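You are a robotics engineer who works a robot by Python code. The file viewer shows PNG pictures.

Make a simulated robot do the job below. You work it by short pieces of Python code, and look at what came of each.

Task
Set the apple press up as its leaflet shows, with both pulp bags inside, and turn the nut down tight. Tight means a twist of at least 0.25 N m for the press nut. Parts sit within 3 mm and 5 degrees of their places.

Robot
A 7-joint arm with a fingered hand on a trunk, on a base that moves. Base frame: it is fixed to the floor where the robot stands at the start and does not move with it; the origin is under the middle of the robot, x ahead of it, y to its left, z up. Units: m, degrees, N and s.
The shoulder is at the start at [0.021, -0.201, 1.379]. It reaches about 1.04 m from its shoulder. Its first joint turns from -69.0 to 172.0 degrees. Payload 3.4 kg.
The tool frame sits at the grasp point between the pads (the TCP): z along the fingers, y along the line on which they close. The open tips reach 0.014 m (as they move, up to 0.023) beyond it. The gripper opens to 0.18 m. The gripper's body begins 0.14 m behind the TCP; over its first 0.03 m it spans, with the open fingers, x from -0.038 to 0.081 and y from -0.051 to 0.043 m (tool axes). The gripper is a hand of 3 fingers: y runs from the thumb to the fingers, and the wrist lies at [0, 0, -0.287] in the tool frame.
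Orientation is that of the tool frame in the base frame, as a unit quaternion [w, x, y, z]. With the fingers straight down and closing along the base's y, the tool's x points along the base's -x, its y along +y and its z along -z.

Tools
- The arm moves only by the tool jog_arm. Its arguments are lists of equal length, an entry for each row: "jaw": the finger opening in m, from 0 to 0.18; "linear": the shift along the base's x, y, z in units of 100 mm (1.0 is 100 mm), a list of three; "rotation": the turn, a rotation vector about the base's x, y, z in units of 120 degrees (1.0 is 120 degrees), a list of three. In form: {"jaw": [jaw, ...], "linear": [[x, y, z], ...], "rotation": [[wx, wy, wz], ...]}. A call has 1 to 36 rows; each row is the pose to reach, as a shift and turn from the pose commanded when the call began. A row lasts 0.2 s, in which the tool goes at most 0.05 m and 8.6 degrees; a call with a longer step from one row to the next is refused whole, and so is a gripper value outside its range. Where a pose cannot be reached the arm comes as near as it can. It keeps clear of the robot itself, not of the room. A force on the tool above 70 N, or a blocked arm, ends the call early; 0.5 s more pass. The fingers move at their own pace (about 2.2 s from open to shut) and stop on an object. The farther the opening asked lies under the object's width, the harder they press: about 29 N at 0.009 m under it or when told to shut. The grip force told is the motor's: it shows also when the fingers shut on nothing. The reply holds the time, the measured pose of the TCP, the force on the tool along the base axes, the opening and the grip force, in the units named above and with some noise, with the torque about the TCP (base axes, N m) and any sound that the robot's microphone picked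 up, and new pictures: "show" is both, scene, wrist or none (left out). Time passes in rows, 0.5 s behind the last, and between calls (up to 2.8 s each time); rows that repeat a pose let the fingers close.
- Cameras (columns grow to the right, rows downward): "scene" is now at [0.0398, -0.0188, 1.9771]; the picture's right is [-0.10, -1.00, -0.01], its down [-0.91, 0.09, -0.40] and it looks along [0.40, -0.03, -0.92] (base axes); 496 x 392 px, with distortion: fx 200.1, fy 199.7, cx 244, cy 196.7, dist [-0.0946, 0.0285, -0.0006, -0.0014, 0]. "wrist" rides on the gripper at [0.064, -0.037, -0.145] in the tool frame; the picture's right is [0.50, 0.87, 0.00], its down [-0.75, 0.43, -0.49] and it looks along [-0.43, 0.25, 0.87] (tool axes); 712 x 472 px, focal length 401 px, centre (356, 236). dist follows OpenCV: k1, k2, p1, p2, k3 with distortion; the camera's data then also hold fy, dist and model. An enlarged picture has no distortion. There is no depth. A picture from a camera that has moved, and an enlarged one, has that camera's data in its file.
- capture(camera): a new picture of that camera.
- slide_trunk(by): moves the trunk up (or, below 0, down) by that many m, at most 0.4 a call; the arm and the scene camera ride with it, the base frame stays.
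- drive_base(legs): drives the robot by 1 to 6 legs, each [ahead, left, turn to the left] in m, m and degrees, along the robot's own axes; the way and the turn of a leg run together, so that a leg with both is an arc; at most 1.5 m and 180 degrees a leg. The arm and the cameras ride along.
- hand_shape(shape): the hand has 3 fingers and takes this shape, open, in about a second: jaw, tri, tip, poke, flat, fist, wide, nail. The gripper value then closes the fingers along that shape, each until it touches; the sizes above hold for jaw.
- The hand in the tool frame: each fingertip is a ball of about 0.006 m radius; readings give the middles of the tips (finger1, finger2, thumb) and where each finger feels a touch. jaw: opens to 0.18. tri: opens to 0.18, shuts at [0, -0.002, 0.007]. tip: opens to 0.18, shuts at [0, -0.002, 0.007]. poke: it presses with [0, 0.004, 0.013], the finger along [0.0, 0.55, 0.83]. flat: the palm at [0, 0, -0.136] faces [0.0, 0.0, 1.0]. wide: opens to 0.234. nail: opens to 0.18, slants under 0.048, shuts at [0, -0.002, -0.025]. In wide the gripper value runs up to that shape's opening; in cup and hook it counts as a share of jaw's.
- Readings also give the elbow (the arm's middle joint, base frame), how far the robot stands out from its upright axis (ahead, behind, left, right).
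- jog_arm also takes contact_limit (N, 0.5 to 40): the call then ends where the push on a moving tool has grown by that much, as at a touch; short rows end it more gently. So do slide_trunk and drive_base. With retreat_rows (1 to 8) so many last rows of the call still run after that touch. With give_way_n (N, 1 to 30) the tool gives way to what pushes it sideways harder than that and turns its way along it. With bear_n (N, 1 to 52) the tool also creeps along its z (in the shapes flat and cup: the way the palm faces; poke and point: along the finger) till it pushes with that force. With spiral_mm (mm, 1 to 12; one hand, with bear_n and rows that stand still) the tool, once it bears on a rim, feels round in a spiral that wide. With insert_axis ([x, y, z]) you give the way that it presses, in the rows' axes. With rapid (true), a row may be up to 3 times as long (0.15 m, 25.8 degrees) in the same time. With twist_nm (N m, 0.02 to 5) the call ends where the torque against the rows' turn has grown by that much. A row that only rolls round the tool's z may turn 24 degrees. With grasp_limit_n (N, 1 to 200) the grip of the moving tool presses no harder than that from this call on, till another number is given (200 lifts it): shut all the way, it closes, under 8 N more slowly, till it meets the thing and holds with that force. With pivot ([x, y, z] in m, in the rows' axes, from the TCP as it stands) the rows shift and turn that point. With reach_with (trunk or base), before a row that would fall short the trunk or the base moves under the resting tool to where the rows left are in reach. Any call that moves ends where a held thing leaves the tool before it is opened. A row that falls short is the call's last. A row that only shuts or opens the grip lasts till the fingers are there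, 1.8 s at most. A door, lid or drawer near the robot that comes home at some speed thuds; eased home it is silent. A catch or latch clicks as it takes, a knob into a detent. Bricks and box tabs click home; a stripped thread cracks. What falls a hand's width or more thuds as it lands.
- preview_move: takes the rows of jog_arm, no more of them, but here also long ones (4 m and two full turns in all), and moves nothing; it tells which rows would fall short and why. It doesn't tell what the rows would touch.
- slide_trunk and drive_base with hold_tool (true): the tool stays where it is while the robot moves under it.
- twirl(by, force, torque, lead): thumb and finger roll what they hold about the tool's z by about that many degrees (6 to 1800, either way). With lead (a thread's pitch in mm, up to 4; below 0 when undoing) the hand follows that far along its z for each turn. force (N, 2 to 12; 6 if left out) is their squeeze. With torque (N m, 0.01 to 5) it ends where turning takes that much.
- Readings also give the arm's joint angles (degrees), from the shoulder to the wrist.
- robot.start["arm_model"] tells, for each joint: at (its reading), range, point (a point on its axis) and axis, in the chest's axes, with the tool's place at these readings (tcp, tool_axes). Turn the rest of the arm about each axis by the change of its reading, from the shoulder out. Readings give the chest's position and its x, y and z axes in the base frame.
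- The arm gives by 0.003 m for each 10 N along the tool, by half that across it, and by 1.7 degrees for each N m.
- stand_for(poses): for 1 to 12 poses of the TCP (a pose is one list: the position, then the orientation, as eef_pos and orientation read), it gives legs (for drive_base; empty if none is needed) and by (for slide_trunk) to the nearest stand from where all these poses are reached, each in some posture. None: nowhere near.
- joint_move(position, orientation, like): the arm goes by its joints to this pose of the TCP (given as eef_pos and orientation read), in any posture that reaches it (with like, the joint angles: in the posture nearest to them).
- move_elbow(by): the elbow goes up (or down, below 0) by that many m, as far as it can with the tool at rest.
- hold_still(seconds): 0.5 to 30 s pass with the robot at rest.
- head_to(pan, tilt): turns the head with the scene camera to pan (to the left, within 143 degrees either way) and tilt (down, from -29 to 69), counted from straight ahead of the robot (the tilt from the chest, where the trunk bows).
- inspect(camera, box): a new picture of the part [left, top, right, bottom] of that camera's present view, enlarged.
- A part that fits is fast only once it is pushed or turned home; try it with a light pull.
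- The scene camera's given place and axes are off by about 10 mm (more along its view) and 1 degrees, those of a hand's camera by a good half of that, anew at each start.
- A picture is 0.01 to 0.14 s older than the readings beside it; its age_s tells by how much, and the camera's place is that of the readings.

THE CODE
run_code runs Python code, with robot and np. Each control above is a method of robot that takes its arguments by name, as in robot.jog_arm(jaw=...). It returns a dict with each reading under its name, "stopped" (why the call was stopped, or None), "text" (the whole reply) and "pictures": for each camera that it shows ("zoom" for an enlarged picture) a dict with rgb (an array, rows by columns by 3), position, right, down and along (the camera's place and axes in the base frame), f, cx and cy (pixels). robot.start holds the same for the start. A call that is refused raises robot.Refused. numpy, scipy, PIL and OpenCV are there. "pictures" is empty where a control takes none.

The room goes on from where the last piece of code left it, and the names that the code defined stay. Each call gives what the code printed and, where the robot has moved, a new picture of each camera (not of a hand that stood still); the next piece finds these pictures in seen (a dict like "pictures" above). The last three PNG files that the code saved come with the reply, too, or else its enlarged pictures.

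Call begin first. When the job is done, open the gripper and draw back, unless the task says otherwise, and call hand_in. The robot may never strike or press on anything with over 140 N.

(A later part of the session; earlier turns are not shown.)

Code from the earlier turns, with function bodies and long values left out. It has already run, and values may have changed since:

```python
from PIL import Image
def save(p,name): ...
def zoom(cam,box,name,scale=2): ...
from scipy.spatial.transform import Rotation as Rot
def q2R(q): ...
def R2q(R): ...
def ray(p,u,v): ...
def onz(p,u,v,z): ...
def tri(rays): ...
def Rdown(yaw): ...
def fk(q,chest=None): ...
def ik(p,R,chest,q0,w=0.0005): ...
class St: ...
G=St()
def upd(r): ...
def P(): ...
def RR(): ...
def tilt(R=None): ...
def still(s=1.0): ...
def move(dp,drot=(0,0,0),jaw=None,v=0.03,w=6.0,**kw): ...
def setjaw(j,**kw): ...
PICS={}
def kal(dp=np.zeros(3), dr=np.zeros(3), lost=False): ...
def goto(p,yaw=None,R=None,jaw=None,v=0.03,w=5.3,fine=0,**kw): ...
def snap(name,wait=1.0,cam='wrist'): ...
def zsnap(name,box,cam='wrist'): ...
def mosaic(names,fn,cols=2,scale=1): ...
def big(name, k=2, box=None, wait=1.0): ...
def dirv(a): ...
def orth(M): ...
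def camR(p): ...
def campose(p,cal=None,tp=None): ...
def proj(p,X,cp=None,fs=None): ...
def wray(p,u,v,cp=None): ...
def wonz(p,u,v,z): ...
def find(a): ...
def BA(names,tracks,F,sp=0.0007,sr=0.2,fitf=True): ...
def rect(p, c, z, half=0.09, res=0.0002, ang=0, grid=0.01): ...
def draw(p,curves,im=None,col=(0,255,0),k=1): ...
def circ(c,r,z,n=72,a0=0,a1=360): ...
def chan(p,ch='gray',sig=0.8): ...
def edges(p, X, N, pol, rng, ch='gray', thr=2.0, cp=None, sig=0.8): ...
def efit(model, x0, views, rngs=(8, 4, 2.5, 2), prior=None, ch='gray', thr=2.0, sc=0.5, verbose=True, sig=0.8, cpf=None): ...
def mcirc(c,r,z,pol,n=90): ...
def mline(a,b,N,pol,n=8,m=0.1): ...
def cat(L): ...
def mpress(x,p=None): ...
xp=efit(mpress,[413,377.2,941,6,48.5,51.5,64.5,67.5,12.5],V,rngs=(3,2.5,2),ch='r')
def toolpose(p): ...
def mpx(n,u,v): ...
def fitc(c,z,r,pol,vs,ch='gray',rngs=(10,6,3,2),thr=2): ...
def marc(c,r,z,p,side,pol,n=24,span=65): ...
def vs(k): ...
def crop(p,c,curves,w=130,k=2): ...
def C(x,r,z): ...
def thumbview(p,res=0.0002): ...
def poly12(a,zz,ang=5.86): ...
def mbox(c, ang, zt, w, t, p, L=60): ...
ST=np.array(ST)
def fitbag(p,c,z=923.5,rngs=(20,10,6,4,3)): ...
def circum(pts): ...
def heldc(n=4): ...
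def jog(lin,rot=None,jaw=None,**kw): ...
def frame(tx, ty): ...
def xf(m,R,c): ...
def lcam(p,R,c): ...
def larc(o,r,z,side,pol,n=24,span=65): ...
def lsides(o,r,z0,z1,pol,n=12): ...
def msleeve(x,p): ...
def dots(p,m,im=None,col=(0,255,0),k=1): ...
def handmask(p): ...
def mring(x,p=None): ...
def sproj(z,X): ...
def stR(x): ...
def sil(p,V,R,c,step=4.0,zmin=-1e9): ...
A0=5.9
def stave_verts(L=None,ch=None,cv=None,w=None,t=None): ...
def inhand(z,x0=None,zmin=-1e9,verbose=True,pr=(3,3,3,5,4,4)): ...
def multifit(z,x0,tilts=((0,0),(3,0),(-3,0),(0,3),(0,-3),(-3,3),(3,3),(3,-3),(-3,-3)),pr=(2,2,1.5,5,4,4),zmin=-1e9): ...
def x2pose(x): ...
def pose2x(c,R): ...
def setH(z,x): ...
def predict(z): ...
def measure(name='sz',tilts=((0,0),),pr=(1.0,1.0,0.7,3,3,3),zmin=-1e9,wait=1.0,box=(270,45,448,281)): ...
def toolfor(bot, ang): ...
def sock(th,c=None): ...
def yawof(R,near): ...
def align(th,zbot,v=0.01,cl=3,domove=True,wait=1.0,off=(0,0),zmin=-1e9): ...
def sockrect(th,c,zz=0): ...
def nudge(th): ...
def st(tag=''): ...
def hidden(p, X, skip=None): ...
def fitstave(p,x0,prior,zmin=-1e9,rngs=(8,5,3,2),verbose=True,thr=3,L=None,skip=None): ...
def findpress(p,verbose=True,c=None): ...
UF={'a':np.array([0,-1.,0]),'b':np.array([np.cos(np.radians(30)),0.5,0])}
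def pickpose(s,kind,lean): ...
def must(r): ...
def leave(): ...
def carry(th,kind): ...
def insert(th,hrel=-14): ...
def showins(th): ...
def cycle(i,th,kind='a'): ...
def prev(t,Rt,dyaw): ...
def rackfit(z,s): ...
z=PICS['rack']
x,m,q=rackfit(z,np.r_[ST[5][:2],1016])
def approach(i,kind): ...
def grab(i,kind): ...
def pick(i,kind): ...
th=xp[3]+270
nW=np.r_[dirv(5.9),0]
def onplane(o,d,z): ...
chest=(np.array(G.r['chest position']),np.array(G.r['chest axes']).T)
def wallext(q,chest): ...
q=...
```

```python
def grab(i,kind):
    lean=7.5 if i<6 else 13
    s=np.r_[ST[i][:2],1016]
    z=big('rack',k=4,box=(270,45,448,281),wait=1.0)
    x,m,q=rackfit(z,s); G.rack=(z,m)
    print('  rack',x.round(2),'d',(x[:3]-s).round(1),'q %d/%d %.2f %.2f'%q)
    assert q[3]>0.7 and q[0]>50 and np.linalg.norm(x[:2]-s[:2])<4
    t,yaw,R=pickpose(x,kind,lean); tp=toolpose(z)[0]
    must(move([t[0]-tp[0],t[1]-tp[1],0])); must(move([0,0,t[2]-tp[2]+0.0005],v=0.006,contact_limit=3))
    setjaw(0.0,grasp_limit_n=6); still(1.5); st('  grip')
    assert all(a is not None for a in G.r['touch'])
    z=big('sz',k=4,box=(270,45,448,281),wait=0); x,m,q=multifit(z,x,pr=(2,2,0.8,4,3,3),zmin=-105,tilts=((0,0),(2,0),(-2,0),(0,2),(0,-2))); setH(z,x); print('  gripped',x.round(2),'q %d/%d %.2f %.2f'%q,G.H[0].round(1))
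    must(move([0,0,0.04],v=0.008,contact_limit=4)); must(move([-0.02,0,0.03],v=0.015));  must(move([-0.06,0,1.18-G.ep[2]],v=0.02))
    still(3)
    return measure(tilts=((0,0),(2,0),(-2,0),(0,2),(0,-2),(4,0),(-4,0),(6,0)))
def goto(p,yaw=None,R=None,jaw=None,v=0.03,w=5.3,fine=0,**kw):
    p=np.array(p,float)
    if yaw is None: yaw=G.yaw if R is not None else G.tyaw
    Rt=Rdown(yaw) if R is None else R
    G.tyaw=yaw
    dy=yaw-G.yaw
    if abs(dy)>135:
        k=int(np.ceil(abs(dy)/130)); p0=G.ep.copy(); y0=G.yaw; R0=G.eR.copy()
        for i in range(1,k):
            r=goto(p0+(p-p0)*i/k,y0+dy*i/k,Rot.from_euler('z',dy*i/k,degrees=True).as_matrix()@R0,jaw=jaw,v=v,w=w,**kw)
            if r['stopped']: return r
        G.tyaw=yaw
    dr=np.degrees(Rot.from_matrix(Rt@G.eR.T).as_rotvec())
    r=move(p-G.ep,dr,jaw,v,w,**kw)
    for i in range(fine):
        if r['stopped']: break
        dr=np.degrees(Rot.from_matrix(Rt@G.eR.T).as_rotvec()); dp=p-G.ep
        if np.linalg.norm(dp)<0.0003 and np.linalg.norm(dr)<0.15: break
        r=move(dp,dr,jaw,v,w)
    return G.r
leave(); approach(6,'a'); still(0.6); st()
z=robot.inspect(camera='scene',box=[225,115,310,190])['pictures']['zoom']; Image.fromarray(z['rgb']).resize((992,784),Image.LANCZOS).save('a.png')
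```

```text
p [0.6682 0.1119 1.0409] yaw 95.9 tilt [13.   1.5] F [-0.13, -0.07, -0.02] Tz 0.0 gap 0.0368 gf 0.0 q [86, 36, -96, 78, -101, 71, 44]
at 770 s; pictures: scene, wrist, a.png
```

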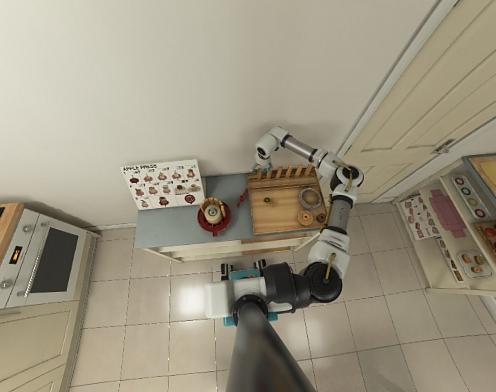

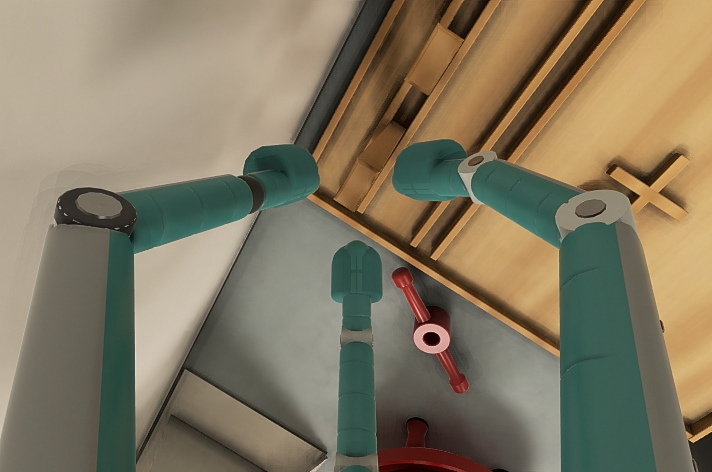

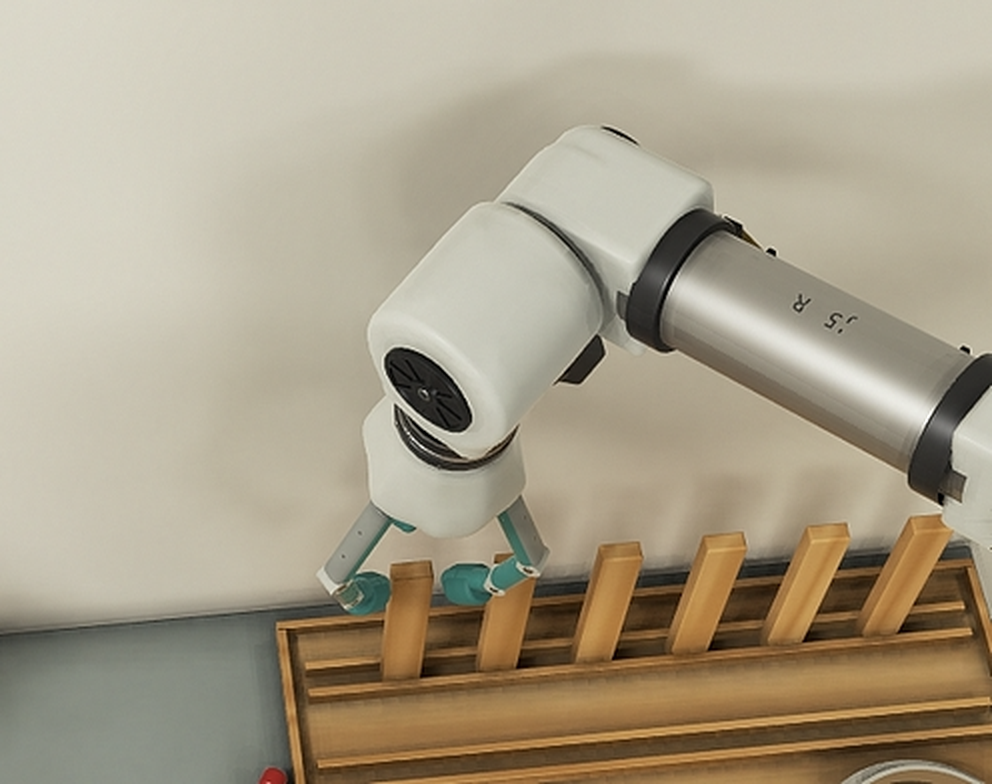

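```python
z,x=grab(6,'a'); st(); print(G.r['fingertips'])
mosaic([dots(*G.rack),dots(z,G.m)],'a.png')
```

```text
rack [ 676.07  111.64 1017.23    6.83   -0.14   -0.29] d [ 0.8 -0.9  1.2] q 104/107 0.47 0.81
  grip p [0.6707 0.111  1.0141] yaw 95.6 tilt [12.8  1.4] F [-0.25, -0.1, 0.01] Tz 0.0 gap 0.013 gf 6.1 q [84, 36, -97, 76, -102, 69, 43] touch [0, 0, 1]
Traceback (most recent call last):
  File "code66", line 2, in <module>
    z,x=grab(6,'a'); st(); print(G.r['fingertips'])
        ~~~~^^^^^^^
  File "code65", line 12, in grab
    assert all(a is not None for a in G.r['touch'])
           ~~~^^^^^^^^^^^^^^^^^^^^^^^^^^^^^^^^^^^^^
AssertionError
at 777 s; pictures: scene, wrist, 1192_zoom.png, 1193_zoom.png
```

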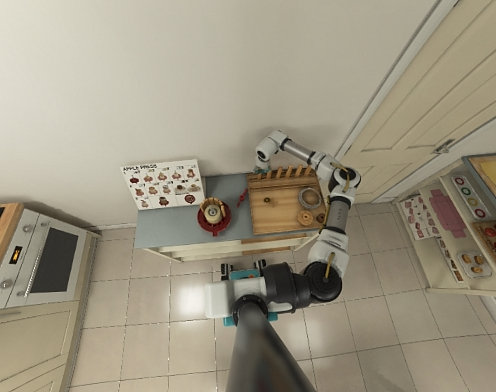

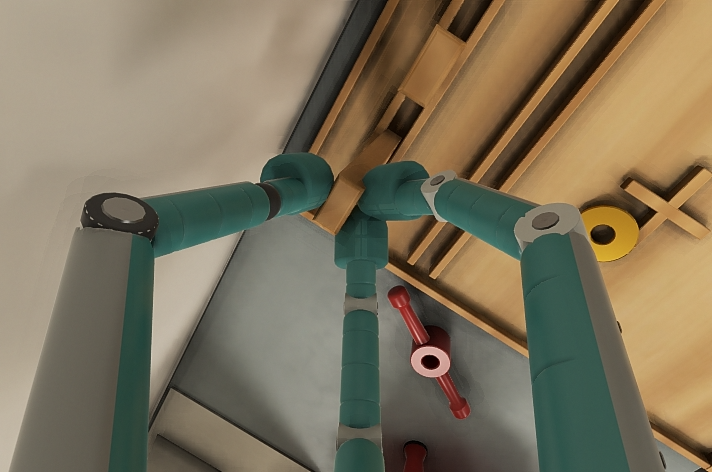

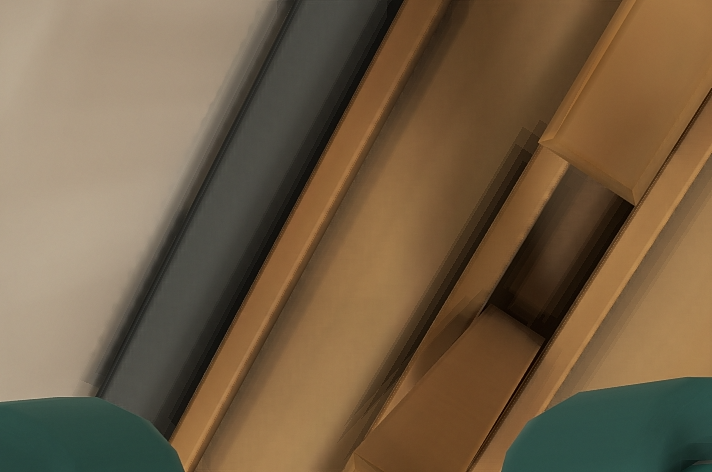

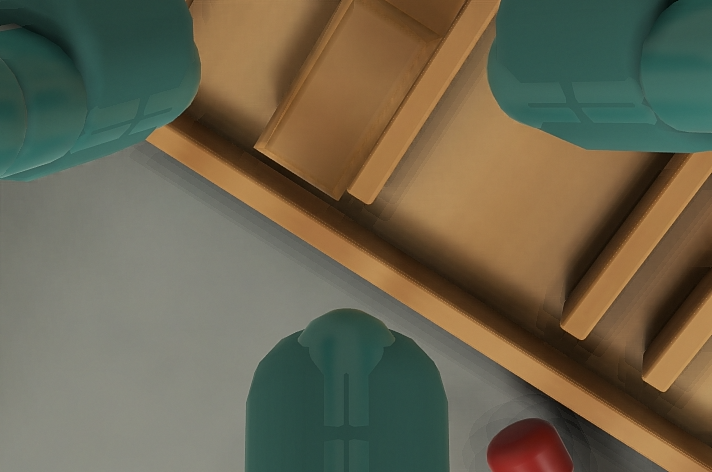

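```python
for i in range(3):
    still(1); print(G.r['fingertips'],G.r.get('touch'),G.r['grasp_force'],G.r['mean force'])
z=big('sz',k=4,box=(270,45,448,281),wait=0); x,m,q=multifit(z,[676,111.6,1016.5,5.9,0,0],pr=(2,2,0.8,4,3,3),zmin=-105); setH(z,x); print(x,q,G.H[0])
mosaic([z['rgb'],dots(z,m)],'a.png')
```

```text
[[0.0057, 0.0046, 0.0065], [-0.004, 0.0044, 0.0068], [0.0001, -0.0168, 0.0069]] [None, None, [0.0002, -0.0134, 0.0058]] 6.1 [-0.71, -0.01, 0.1]
[[0.0057, 0.0046, 0.0065], [-0.004, 0.0044, 0.0068], [0.0001, -0.0168, 0.0069]] [None, None, [-0.0004, -0.0125, 0.0066]] 5.3 [-0.42, 0.12, -0.18]
[[0.0057, 0.0046, 0.0065], [-0.004, 0.0044, 0.0068], [0.0001, -0.0168, 0.0069]] [None, None, [0.001, -0.0126, 0.0065]] 6.3 [-0.35, 0.19, -0.05]
[ 677.6403  111.1326 1019.7635    5.9915    0.391     0.7967] (65, 107, 0.15187113217547826, 0.8923076923076924) [ 0.8849 -8.5699 -3.1451]
at 780 s; pictures: scene, wrist, a.png
```

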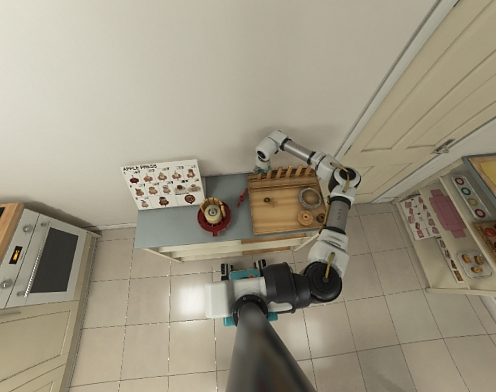

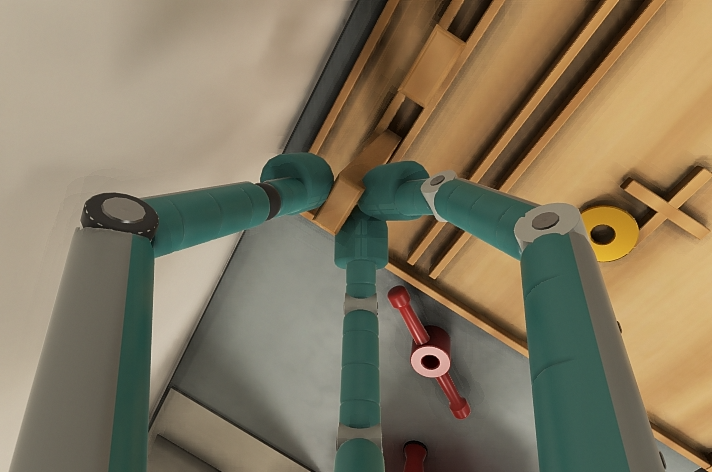

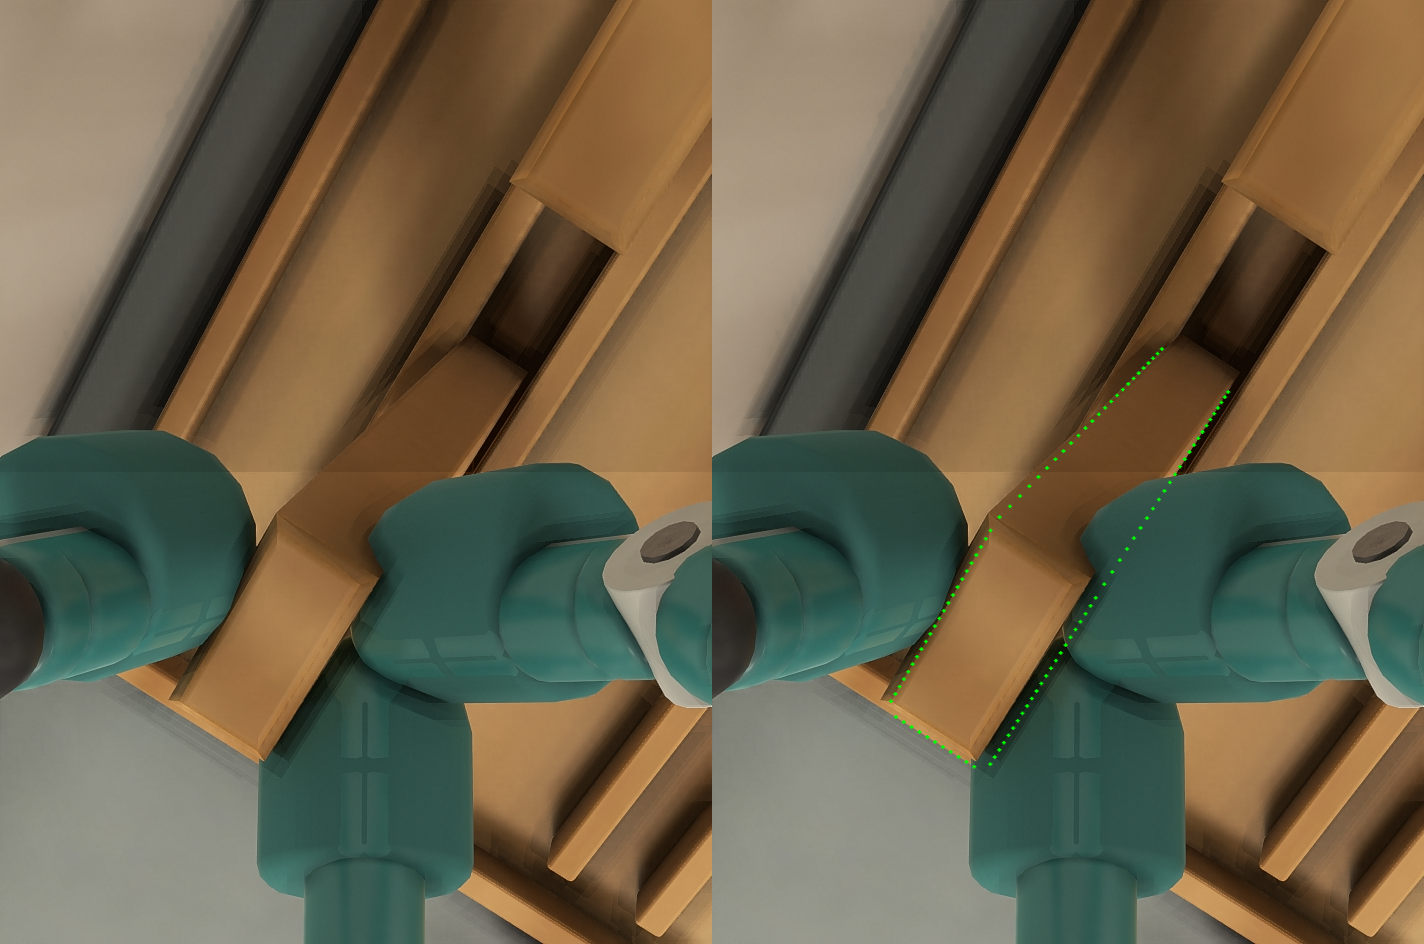

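```python
setjaw(0.036); still(1); st()
z=big('rack',k=4,box=(270,45,448,281),wait=0); x,m,q=rackfit(z,np.r_[ST[6][:2],1016]); setH(z,x); print(x,q,G.H[0]); z0,m0=z,m
u=G.eR@UF['a']; d=(-G.H[0][1]-5.0)/1000; print(d)
move([u[0]*d,u[1]*d,0],contact_limit=3)
setjaw(0.0,grasp_limit_n=6); still(1.5); st(); print(G.r['fingertips'],G.r.get('touch'))
z=big('sz',k=4,box=(270,45,448,281),wait=0); x,m,q=multifit(z,x,pr=(2,2,0.3,4,3,3),zmin=-105); setH(z,x); print(x,q,G.H[0])
mosaic([dots(z0,m0),dots(z,m)],'a.png')
```

```text
p [0.6709 0.1109 1.0142] yaw 95.6 tilt [12.9  1.4] F [0.05, 0.04, 0.06] Tz 0.02 gap 0.0372 gf 0.1 q [84, 36, -97, 76, -102, 69, 43]  
[ 676.1067  112.0625 1017.4275    5.3501   -0.1008   -0.1021] (102, 107, 0.23924653373555702, 0.8529411764705882) [-0.2322 -6.5846 -1.1439]
0.0015846120137162458
 p [0.6717 0.1103 1.0146] yaw 95.9 tilt [12.8  1.5] F [-0.17, -0.14, 0.09] Tz 0.0 gap 0.0162 gf 5.7 q [84, 35, -97, 76, -102, 69, 43] touch [1, 1, 1]
[[0.009, 0.0074, 0.0065], [-0.0087, 0.0061, 0.0062], [-0.0001, -0.0151, 0.007]] [[0.0103, 0.0017, 0.0084], [-0.0092, 0.003, 0.0106], [-0.0009, -0.0104, 0.0056]]
[ 676.7961  113.2325 1017.9946    2.8486   -3.9851    6.3412] (64, 107, 0.3997900103619064, 0.71875) [-1.8094 -5.8413 -2.0494]
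at 785 s; pictures: scene, wrist, a.png
```

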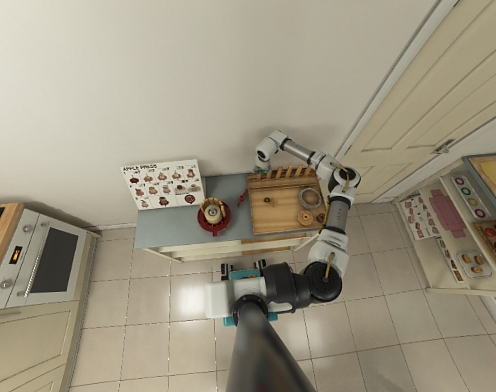

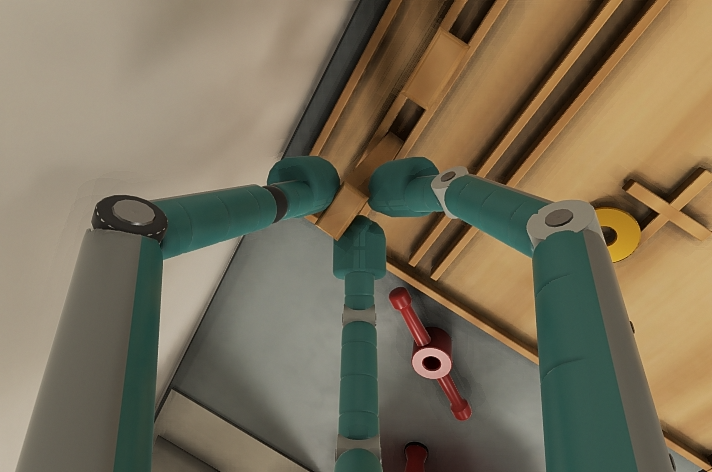

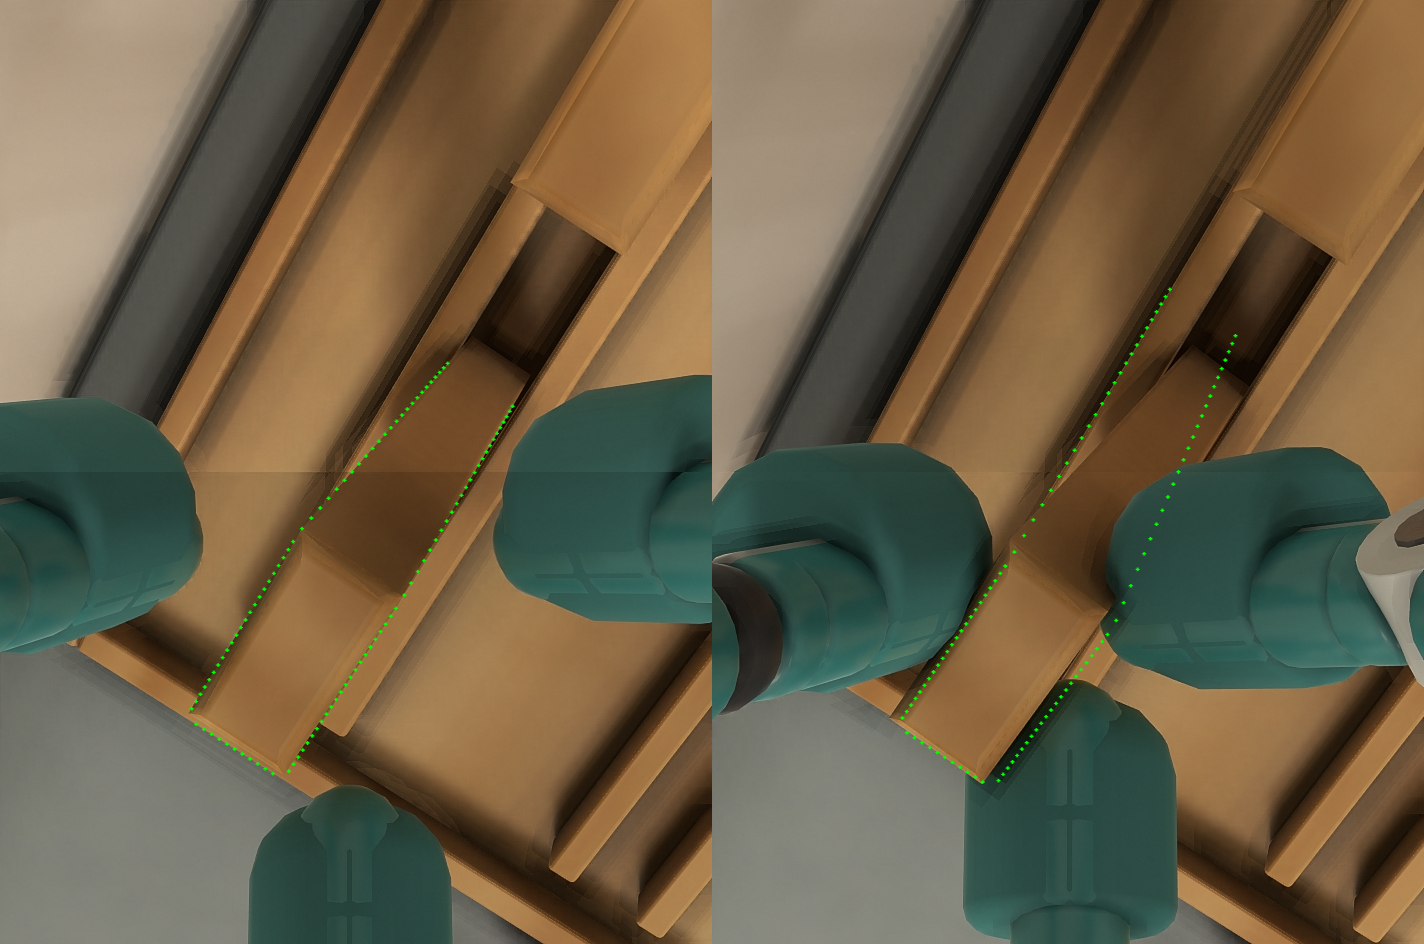

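```python
def lift_measure():
    must(move([0,0,0.04],v=0.008,contact_limit=4)); must(move([-0.02,0,0.03],v=0.015)); must(move([-0.06,0,1.18-G.ep[2]],v=0.02))
    must(move([0.58-G.ep[0],0.27-G.ep[1],1.2-G.ep[2]],v=0.025)); still(3)
    return measure(tilts=((0,0),(2,0),(-2,0),(0,2),(0,-2),(4,0),(-4,0),(6,0),(3,2),(3,-2)),pr=(2,2,1,4,3,3))
setH(z,[676.1,112.06,1016.5,5.9,0,0])
z,x=lift_measure(); st(); print(G.r['fingertips'])
Image.fromarray(dots(z,G.m)).save('a.png')
```

```text
stave [ 586.59  271.93 1201.06    4.73   -4.27    0.91] q 103/130 0.07 0.93 inhand [-1.5 -5.7  0. ]
 p [0.5823 0.2688 1.1998] yaw 95.7 tilt [12.9  1.4] F [0.02, 0.16, -0.23] Tz 0.0 gap 0.0143 gf 6.6 q [99, 22, -91, 85, -94, 87, 63] touch [1, 1, 1]
[[0.0103, 0.0061, 0.0074], [-0.0087, 0.0061, 0.0062], [0.0005, -0.0144, 0.0073]]
at 798 s; pictures: scene, wrist, a.png
```

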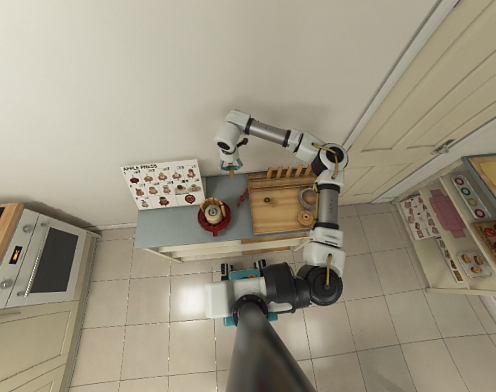

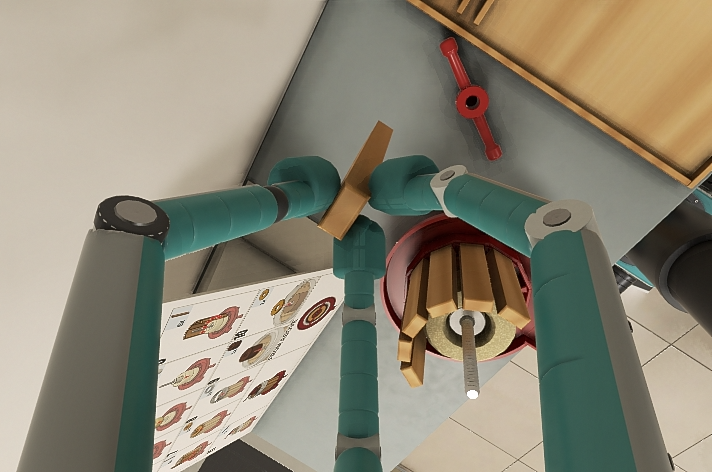

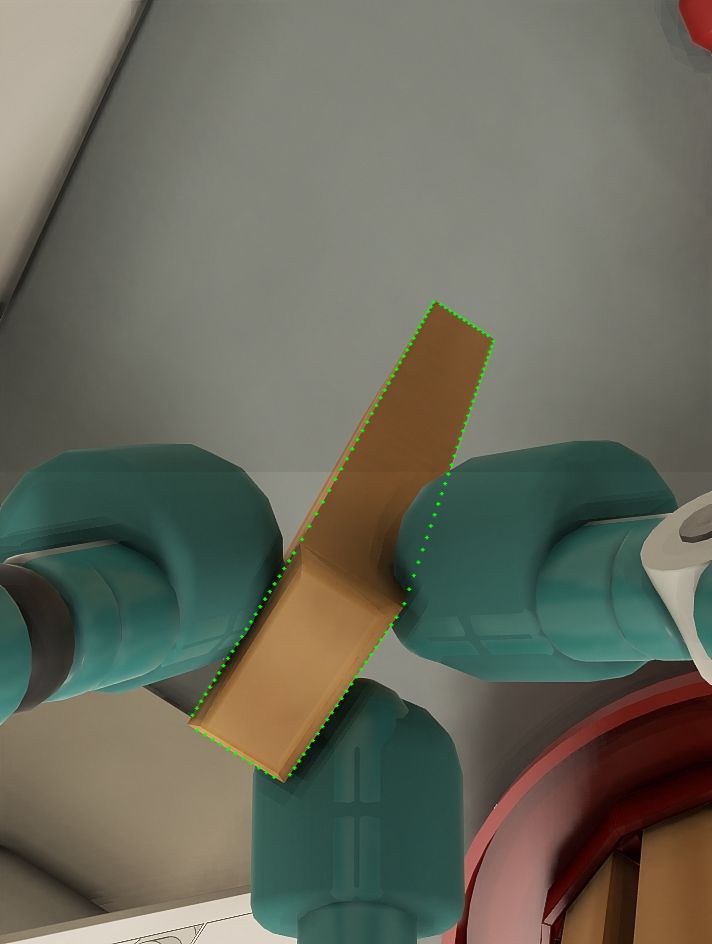

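```python
def multifit(z,x0,tilts=((0,0),(3,0),(-3,0),(0,3),(0,-3),(-3,3),(3,3),(3,-3),(-3,-3)),pr=(2,2,1.5,5,4,4),zmin=-1e9):
    best=None; z['mask']=handmask(z)
    for tx,ty in tilts:
        x=np.array(x0,float); x[4]+=tx; x[5]+=ty
        x,m=fitstave(z,x,pr,zmin=zmin,rngs=(16,8,4,3),verbose=False); q=G.fitq[0]*G.fitq[3]
        if best is None or q>best[0]: best=(q,x,m,G.fitq)
    x,m=fitstave(z,best[1],pr,zmin=zmin,rngs=(5,3,3),verbose=False)
    if G.fitq[3]>=best[3][3]-0.03: return x,m,G.fitq
    return best[1:]
def carry(th,kind):
    ang=th if abs((predict(PICS['sz'])[3]-A0+180)%360-180)<90 else th+180
    yw0=(th+90 if kind=='a' else th+210)%360
    t,Rt=toolfor([*sock(th),1108],ang); yw=yawof(Rt,yw0); assert abs(yw-yw0)<20,(yw,yw0)
    must(goto([0.51,0.27,1.24],G.yaw,G.eR,v=0.025))
    mid=(G.yaw+yw)/2
    must(goto([0.47,0.29,1.24],mid,Rot.from_euler('z',mid-G.yaw,degrees=True).as_matrix()@G.eR,v=0.025))
    must(goto(t,yw,Rt,v=0.025))
    z,x=measure(); t,Rt=toolfor([*sock(th),1064],ang); must(goto(t,yw,Rt,v=0.015))
measure(wait=0.5)
th=xp[3]+240; carry(th,'a'); st('over'); insert(th); showins(th)
```

```text
stave [ 586.59  271.96 1201.09    4.74   -4.27    0.91] q 103/130 0.07 0.93 inhand [-1.5 -5.7 -0. ]
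  stave [ 389.42  324.68 1237.81 -113.5     0.55    0.5 ] q 92/130 0.09 1.00 inhand [-1.7 -5.5  0.3]
over p [0.3899 0.3301 1.1918] yaw 336.3 tilt [-1.7 -7.9] F [0.1, -0.4, -0.3] Tz -0.05 gap 0.0143 gf 5.4 q [95, 8, -89, 91, -83, 100, -157] touch [1, 1, 1]
  stave [ 389.58  324.34 1193.71 -113.98   -0.11    0.13] q 89/130 0.07 0.93 inhand [-1.6 -5.5  0.2]
  press [413.87 375.85 941.13] n 146 med 0.07 | err rad -0.93 tan -0.74 h 122.6 yaw 0.2 tilt rad -0.1 tan -0.2
  stave [ 389.73  322.64 1139.9  -113.89   -0.06    0.17] q 92/130 0.07 1.00 inhand [-1.4 -5.6 -0.1]
  press [412.77 376.78 941.29] n 131 med 0.08 | err rad 1.06 tan 1.39 h 68.6 yaw 0.3 tilt rad -0.1 tan -0.1
  stave [ 388.27  324.32 1080.88 -114.24    0.22   -0.08] q 91/130 0.05 1.00 inhand [-1.6 -5.5  0.1]
  press [412.86 375.95 941.12] n 112 med 0.11 | err rad -0.84 tan -1.85 h 9.8 yaw -0.1 tilt rad -0.0 tan 0.2
  stave [ 389.75  323.52 1074.81 -114.29    0.3    -0.19] q 92/130 0.05 1.00 inhand [-1.7 -5.5  0.2]
  press [413.05 376.63 941.96] n 111 med 0.11 | err rad -0.17 tan -0.34 h 2.9 yaw -0.2 tilt rad 0.1 tan 0.3
  in p [0.3898 0.3288 1.0649] yaw 336.1 tilt [-1.8 -7.6] F [0.2, -1.4, 0.1] Tz 0.01 gap 0.0143 gf 5.6 q [86, 8, -96, 91, -93, 91, -157] touch [1, 1, 1]
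  stave [ 388.65  323.17 1064.72 -114.06    0.37   -0.03] q 50/88 0.06 1.00 inhand [-1.6 -5.5  0. ]
  press [412.85 376.2  940.53] n 110 med 0.11 | err rad 0.51 tan -1.18 h -5.8 yaw 0.1 tilt rad -0.1 tan 0.3
  low p [0.3904 0.329  1.0547] yaw 336.1 tilt [-1.8 -7.6] F [0.0, 0.1, -0.1] Tz -0.01 gap 0.0143 gf 5.8 q [85, 8, -97, 90, -94, 90, -157] touch [1, 1, 1]
  open p [0.3903 0.329  1.0547] yaw 336.1 tilt [-1.8 -7.6] F [0.0, 0.21, -0.09] Tz -0.03 gap 0.0349 gf 0.1 q [85, 8, -97, 90, -94, 90, -157]  
  SEATED top 1052.6 rad 0.0 tan -0.3 tilt [ 0.1 -0. ] q 83/84 0.03 1.00
at 838 s; pictures: scene, wrist, a.png
```

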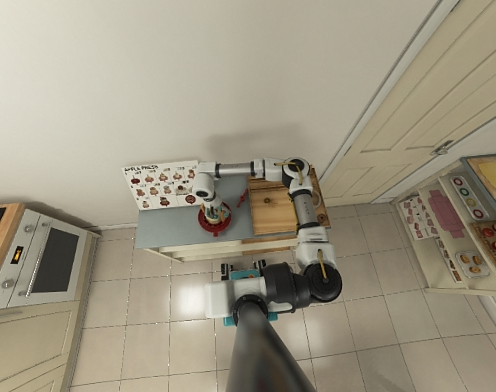

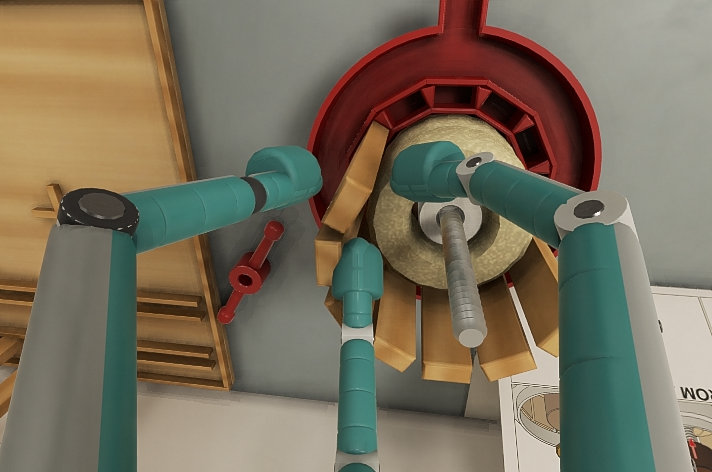

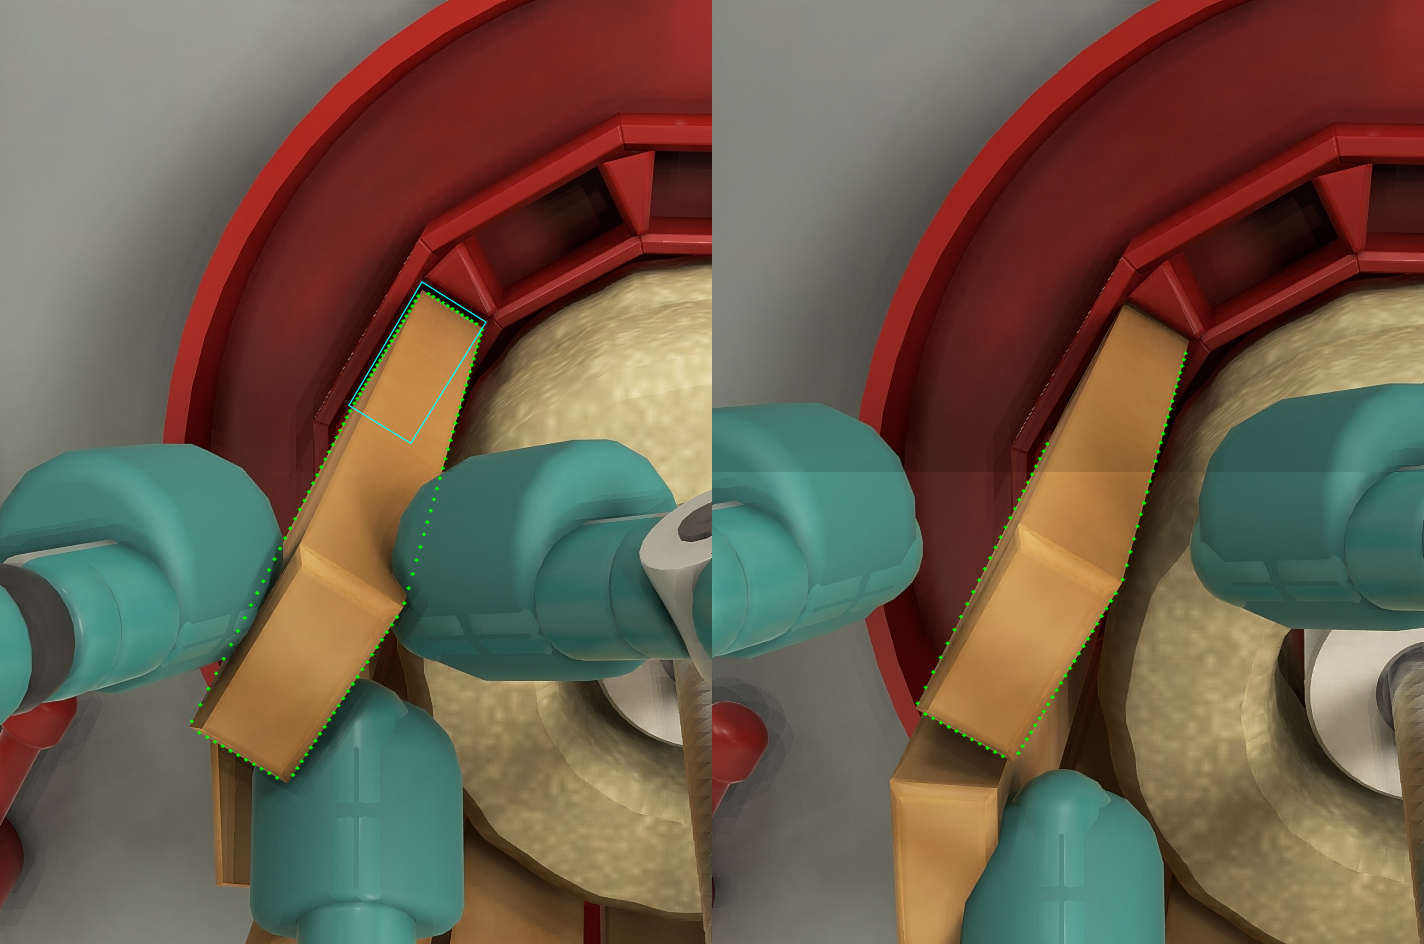

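```python
def pickpose(s,kind,lean):
    yaw=A0+90 if kind=='a' else A0+210
    R=Rot.from_rotvec(np.radians(-lean)*np.r_[dirv(A0+90),0]).as_matrix()@Rdown(yaw)
    return (np.array(s[:3])-R@(5.2*UF[kind]+[0,0,-1.5]))/1000,yaw,R
def grab(i,kind):
    lean=13; s=np.r_[ST[i][:2],1016]
    z=big('rack',k=4,box=(270,45,448,281),wait=1.0)
    x,m,q=rackfit(z,s); G.rack=(z,m)
    print('  rack',x.round(2),'d',(x[:3]-s).round(1),'q %d/%d %.2f %.2f'%q)
    assert q[3]>0.65 and q[0]>50 and np.linalg.norm(x[:2]-s[:2])<3.5
    x[2]=(x[2]+1016)/2
    t,yaw,R=pickpose(x,kind,lean); tp=toolpose(z)[0]
    must(move([t[0]-tp[0],t[1]-tp[1],0],contact_limit=3)); must(move([0,0,t[2]-tp[2]],v=0.006,contact_limit=3))
    for k in range(2):
        setjaw(0.0,grasp_limit_n=6); still(1.5); st('  grip')
        if all(a is not None for a in G.r['touch']): break
        setjaw(0.036); must(move(np.r_[dirv(A0),0]*0.0012,contact_limit=3))
    assert all(a is not None for a in G.r['touch'])
    z=snap('tmp',0); setH(z,[x[0],x[1],1016,A0,0,0])
    return lift_measure()
def cycle(i,th,kind='a'):
    leave(); pick(i,kind); assert G.q[3]>0.8; carry(th,kind); st('over'); zt=insert(th); showins(th); assert abs(zt-1052.4)<2
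cycle(7,xp[3]+210)
```

```text
rack [ 682.7    50.12 1015.02    5.88   -0.13    0.28] d [ 1.  -0.7 -1. ] q 97/107 0.07 0.95
  grip p [0.6772 0.0502 1.0137] yaw 96.0 tilt [12.9  1.2] F [-0.34, -0.21, 0.23] Tz 0.0 gap 0.0152 gf 5.1 q [81, 41, -96, 75, -102, 66, 37] touch [1, 1, 1]
  stave [ 585.71  269.53 1201.92    6.51   -4.63    0.51] q 103/130 0.05 1.00 inhand [ 0.9 -6.3 -1.2]
  stave [ 365.89  343.59 1238.37 -144.72    0.5     0.26] q 89/130 0.07 0.98 inhand [ 0.9 -6.1 -1.3]
over p [0.3702 0.3462 1.1917] yaw 305.4 tilt [-5.9 -5.5] F [-0.1, 0.4, -1.2] Tz 0.01 gap 0.0151 gf 5.6 q [93, 7, -88, 91, -82, 98, -126] touch [1, 1, 1]
  stave [ 365.47  344.03 1193.66 -144.22    0.22    0.21] q 89/130 0.05 0.99 inhand [ 0.7 -6.  -0.9]
  press [412.47 376.76 941.43] n 132 med 0.08 | err rad -0.10 tan -0.90 h 122.2 yaw -0.1 tilt rad -0.3 tan -0.0
  stave [ 365.15  342.44 1140.15 -144.27   -0.07   -0.07] q 89/130 0.06 0.99 inhand [ 0.8 -6.  -0.9]
  press [412.73 376.47 940.56] n 120 med 0.08 | err rad 0.22 tan -0.32 h 69.6 yaw -0.1 tilt rad 0.1 tan 0.0
  stave [ 366.03  343.19 1080.92 -144.25    0.07   -0.08] q 88/130 0.04 0.99 inhand [ 0.8 -6.  -1.1]
  press [412.94 376.67 941.14] n 111 med 0.11 | err rad -0.39 tan -0.58 h 9.8 yaw -0.1 tilt rad -0.0 tan 0.1
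  stave [ 366.24  342.45 1073.55 -143.71    0.03   -0.14] q 88/130 0.03 0.99 inhand [ 0.8 -6.  -1.2]
  press [412.61 376.06 941.48] n 112 med 0.10 | err rad -0.92 tan -0.22 h 2.1 yaw 0.4 tilt rad 0.1 tan 0.1
  stave [ 364.74  340.91 1073.86 -143.76    0.19   -0.15] q 86/130 0.04 1.00 inhand [ 0.8 -6.  -1.1]
  press [411.91 376.31 941.55] n 111 med 0.10 | err rad 1.07 tan 0.52 h 2.3 yaw 0.4 tilt rad -0.1 tan 0.2
  stave [ 365.63  342.72 1073.4  -143.71    0.03   -0.23] q 87/130 0.03 1.00 inhand [ 0.8 -6.  -1.1]
  press [412.82 377.26 941.3 ] n 112 med 0.12 | err rad 0.17 tan -0.12 h 2.1 yaw 0.4 tilt rad 0.1 tan 0.2
  in p [0.3716 0.3448 1.0625] yaw 305.9 tilt [-5.5 -5. ] F [0.1, 0.0, -0.4] Tz 0.02 gap 0.015 gf 5.9 q [83, 7, -96, 90, -92, 88, -128] touch [1, 1, 1]
  stave [ 365.94  342.23 1064.52 -143.88    0.18    0.04] q 45/88 0.04 1.00 inhand [ 0.8 -6.  -1. ]
  press [412.22 376.19 940.65] n 113 med 0.11 | err rad -0.27 tan 0.25 h -6.1 yaw 0.3 tilt rad -0.2 tan 0.1
  low p [0.3709 0.3448 1.0547] yaw 305.9 tilt [-5.7 -5.1] F [0.5, -0.5, -0.2] Tz 0.02 gap 0.015 gf 6.0 q [82, 7, -96, 89, -92, 88, -128] touch [1, 1, 1]
  open p [0.3709 0.3448 1.0548] yaw 305.9 tilt [-5.7 -5.1] F [0.19, -0.34, 0.17] Tz -0.01 gap 0.0347 gf 0.2 q [82, 7, -96, 89, -92, 88, -128]  
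  SEATED top 1052.6 rad 0.5 tan 0.1 tilt [ 0. -0.] q 84/84 0.05 1.00
at 922 s; pictures: scene, wrist, a.png
```

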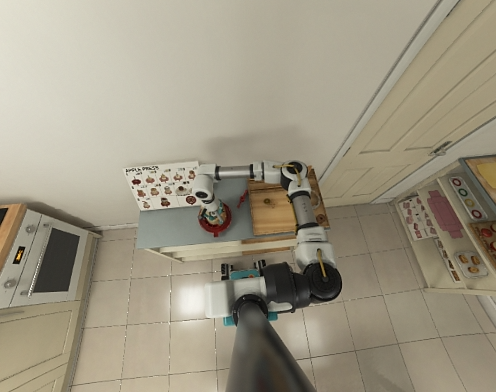

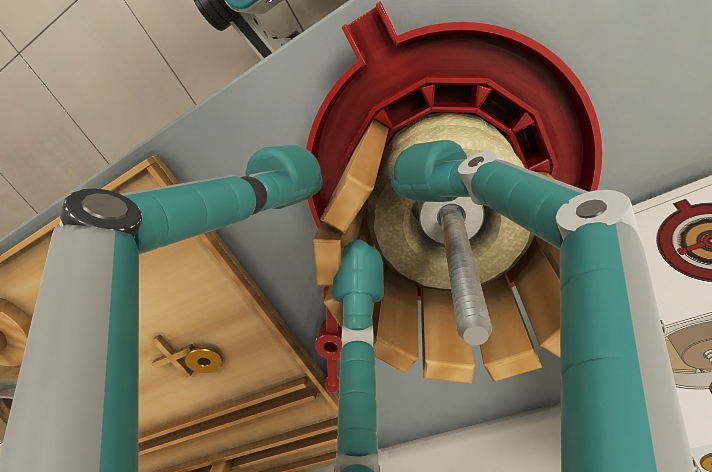

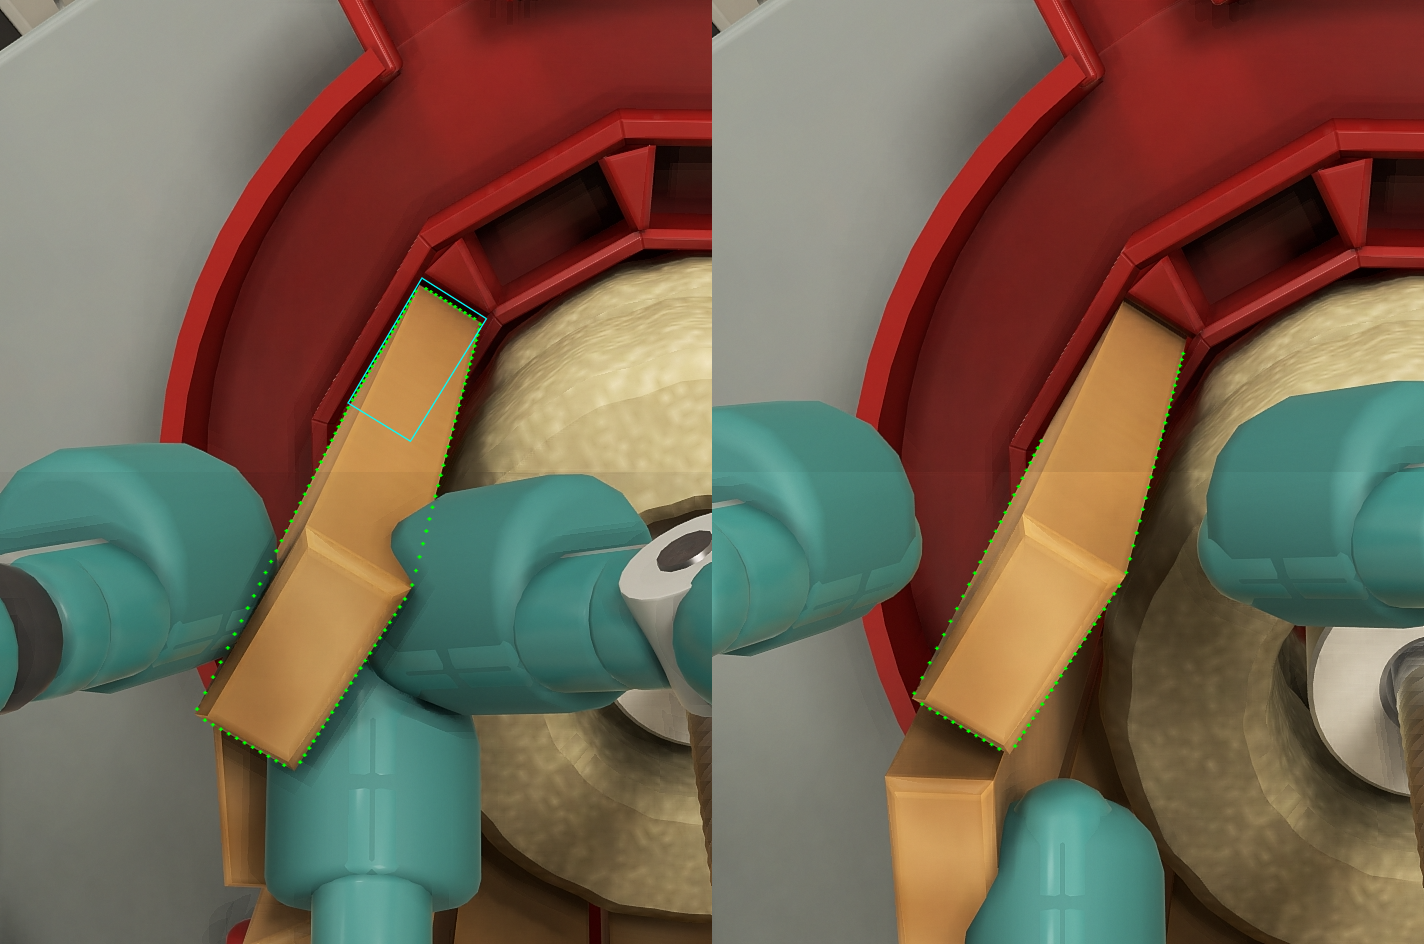

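```python
cycle(8,xp[3]+180)
```

```text
rack [ 688.92  -13.77 1019.17    5.7     0.14   -0.9 ] d [ 1.1 -2.9  3.2] q 106/107 0.24 0.84
  grip p [ 0.6846 -0.0132  1.0149] yaw 95.9 tilt [12.7  1.5] F [-0.39, -0.11, -0.13] Tz 0.01 gap 0.0172 gf 6.1 q [81, 47, -96, 74, -99, 65, 30] touch [1, 1, 1]
  stave [ 584.91  271.58 1199.33    3.6    -5.09   -0.47] q 101/130 0.05 0.98 inhand [-1.  -5.5  0.4]
  stave [ 354.66  373.53 1238.54 -173.22    0.79   -0.12] q 95/130 0.04 1.00 inhand [-0.6 -5.2  0.2]
over p [0.3609 0.3731 1.1942] yaw 277.4 tilt [-6.6 -0.9] F [-0.2, -1.0, -0.4] Tz -0.02 gap 0.0161 gf 4.6 q [90, 6, -84, 91, -83, 97, -96] touch [1, 1, 1]
  stave [ 355.59  371.34 1194.77 -174.2     0.09   -0.25] q 94/130 0.06 0.98 inhand [-0.7 -5.1  0.3]
  press [412.78 377.09 940.94] n 123 med 0.07 | err rad -0.43 tan -0.72 h 123.8 yaw -0.1 tilt rad -0.1 tan 0.3
  stave [ 355.17  371.34 1138.88 -174.25    0.22    0.32] q 94/130 0.05 0.96 inhand [-0.6 -5.2  0.1]
  press [412.08 376.23 940.55] n 111 med 0.09 | err rad -0.38 tan -0.28 h 68.3 yaw -0.1 tilt rad -0.2 tan -0.3
  stave [ 353.9   369.68 1080.66 -173.7    -0.26    0.19] q 90/130 0.04 1.00 inhand [-0.6 -5.1  0.1]
  press [413.63 377.22 941.42] n 101 med 0.09 | err rad 1.59 tan 1.88 h 9.2 yaw 0.4 tilt rad 0.2 tan -0.2
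  stave [ 355.98  371.23 1075.5  -174.16   -0.08   -0.19] q 93/130 0.04 0.99 inhand [-0.4 -5.2 -0.2]
  press [413.16 376.25 941.62] n 100 med 0.10 | err rad -0.90 tan -1.26 h 3.9 yaw -0.0 tilt rad 0.1 tan 0.2
  stave [ 354.71  370.15 1074.74 -174.12   -0.12   -0.39] q 92/130 0.04 0.99 inhand [-0.5 -5.2 -0.1]
  press [413.15 377.48 941.58] n 103 med 0.10 | err rad 0.47 tan 0.46 h 3.2 yaw 0.0 tilt rad 0.2 tan 0.4
  in p [0.3623 0.3708 1.0652] yaw 277.6 tilt [-6.3 -0.6] F [0.5, -0.1, 0.3] Tz 0.01 gap 0.0161 gf 4.3 q [81, 7, -92, 90, -93, 88, -98] touch [1, 1, 1]
  stave [ 355.55  370.68 1065.03 -173.97    0.26   -0.29] q 50/88 0.04 1.00 inhand [-0.4 -5.2 -0.3]
  press [412.61 376.85 941.04] n 102 med 0.11 | err rad -0.13 tan -0.41 h -6.0 yaw 0.2 tilt rad -0.2 tan 0.3
  low p [0.3598 0.3715 1.0557] yaw 277.6 tilt [-6.3 -0.6] F [-0.1, -0.2, 0.2] Tz -0.01 gap 0.0161 gf 3.8 q [80, 7, -93, 90, -94, 87, -98] touch [1, 1, 1]
  open p [0.36   0.3716 1.0558] yaw 277.6 tilt [-6.3 -0.6] F [-0.07, -0.11, 0.16] Tz 0.02 gap 0.0332 gf 0.1 q [80, 7, -93, 90, -94, 87, -98]  
  SEATED top 1052.8 rad 0.7 tan -0.6 tilt [-0.  -0.1] q 84/84 0.08 0.99
at 1005 s; pictures: scene, wrist, a.png
```

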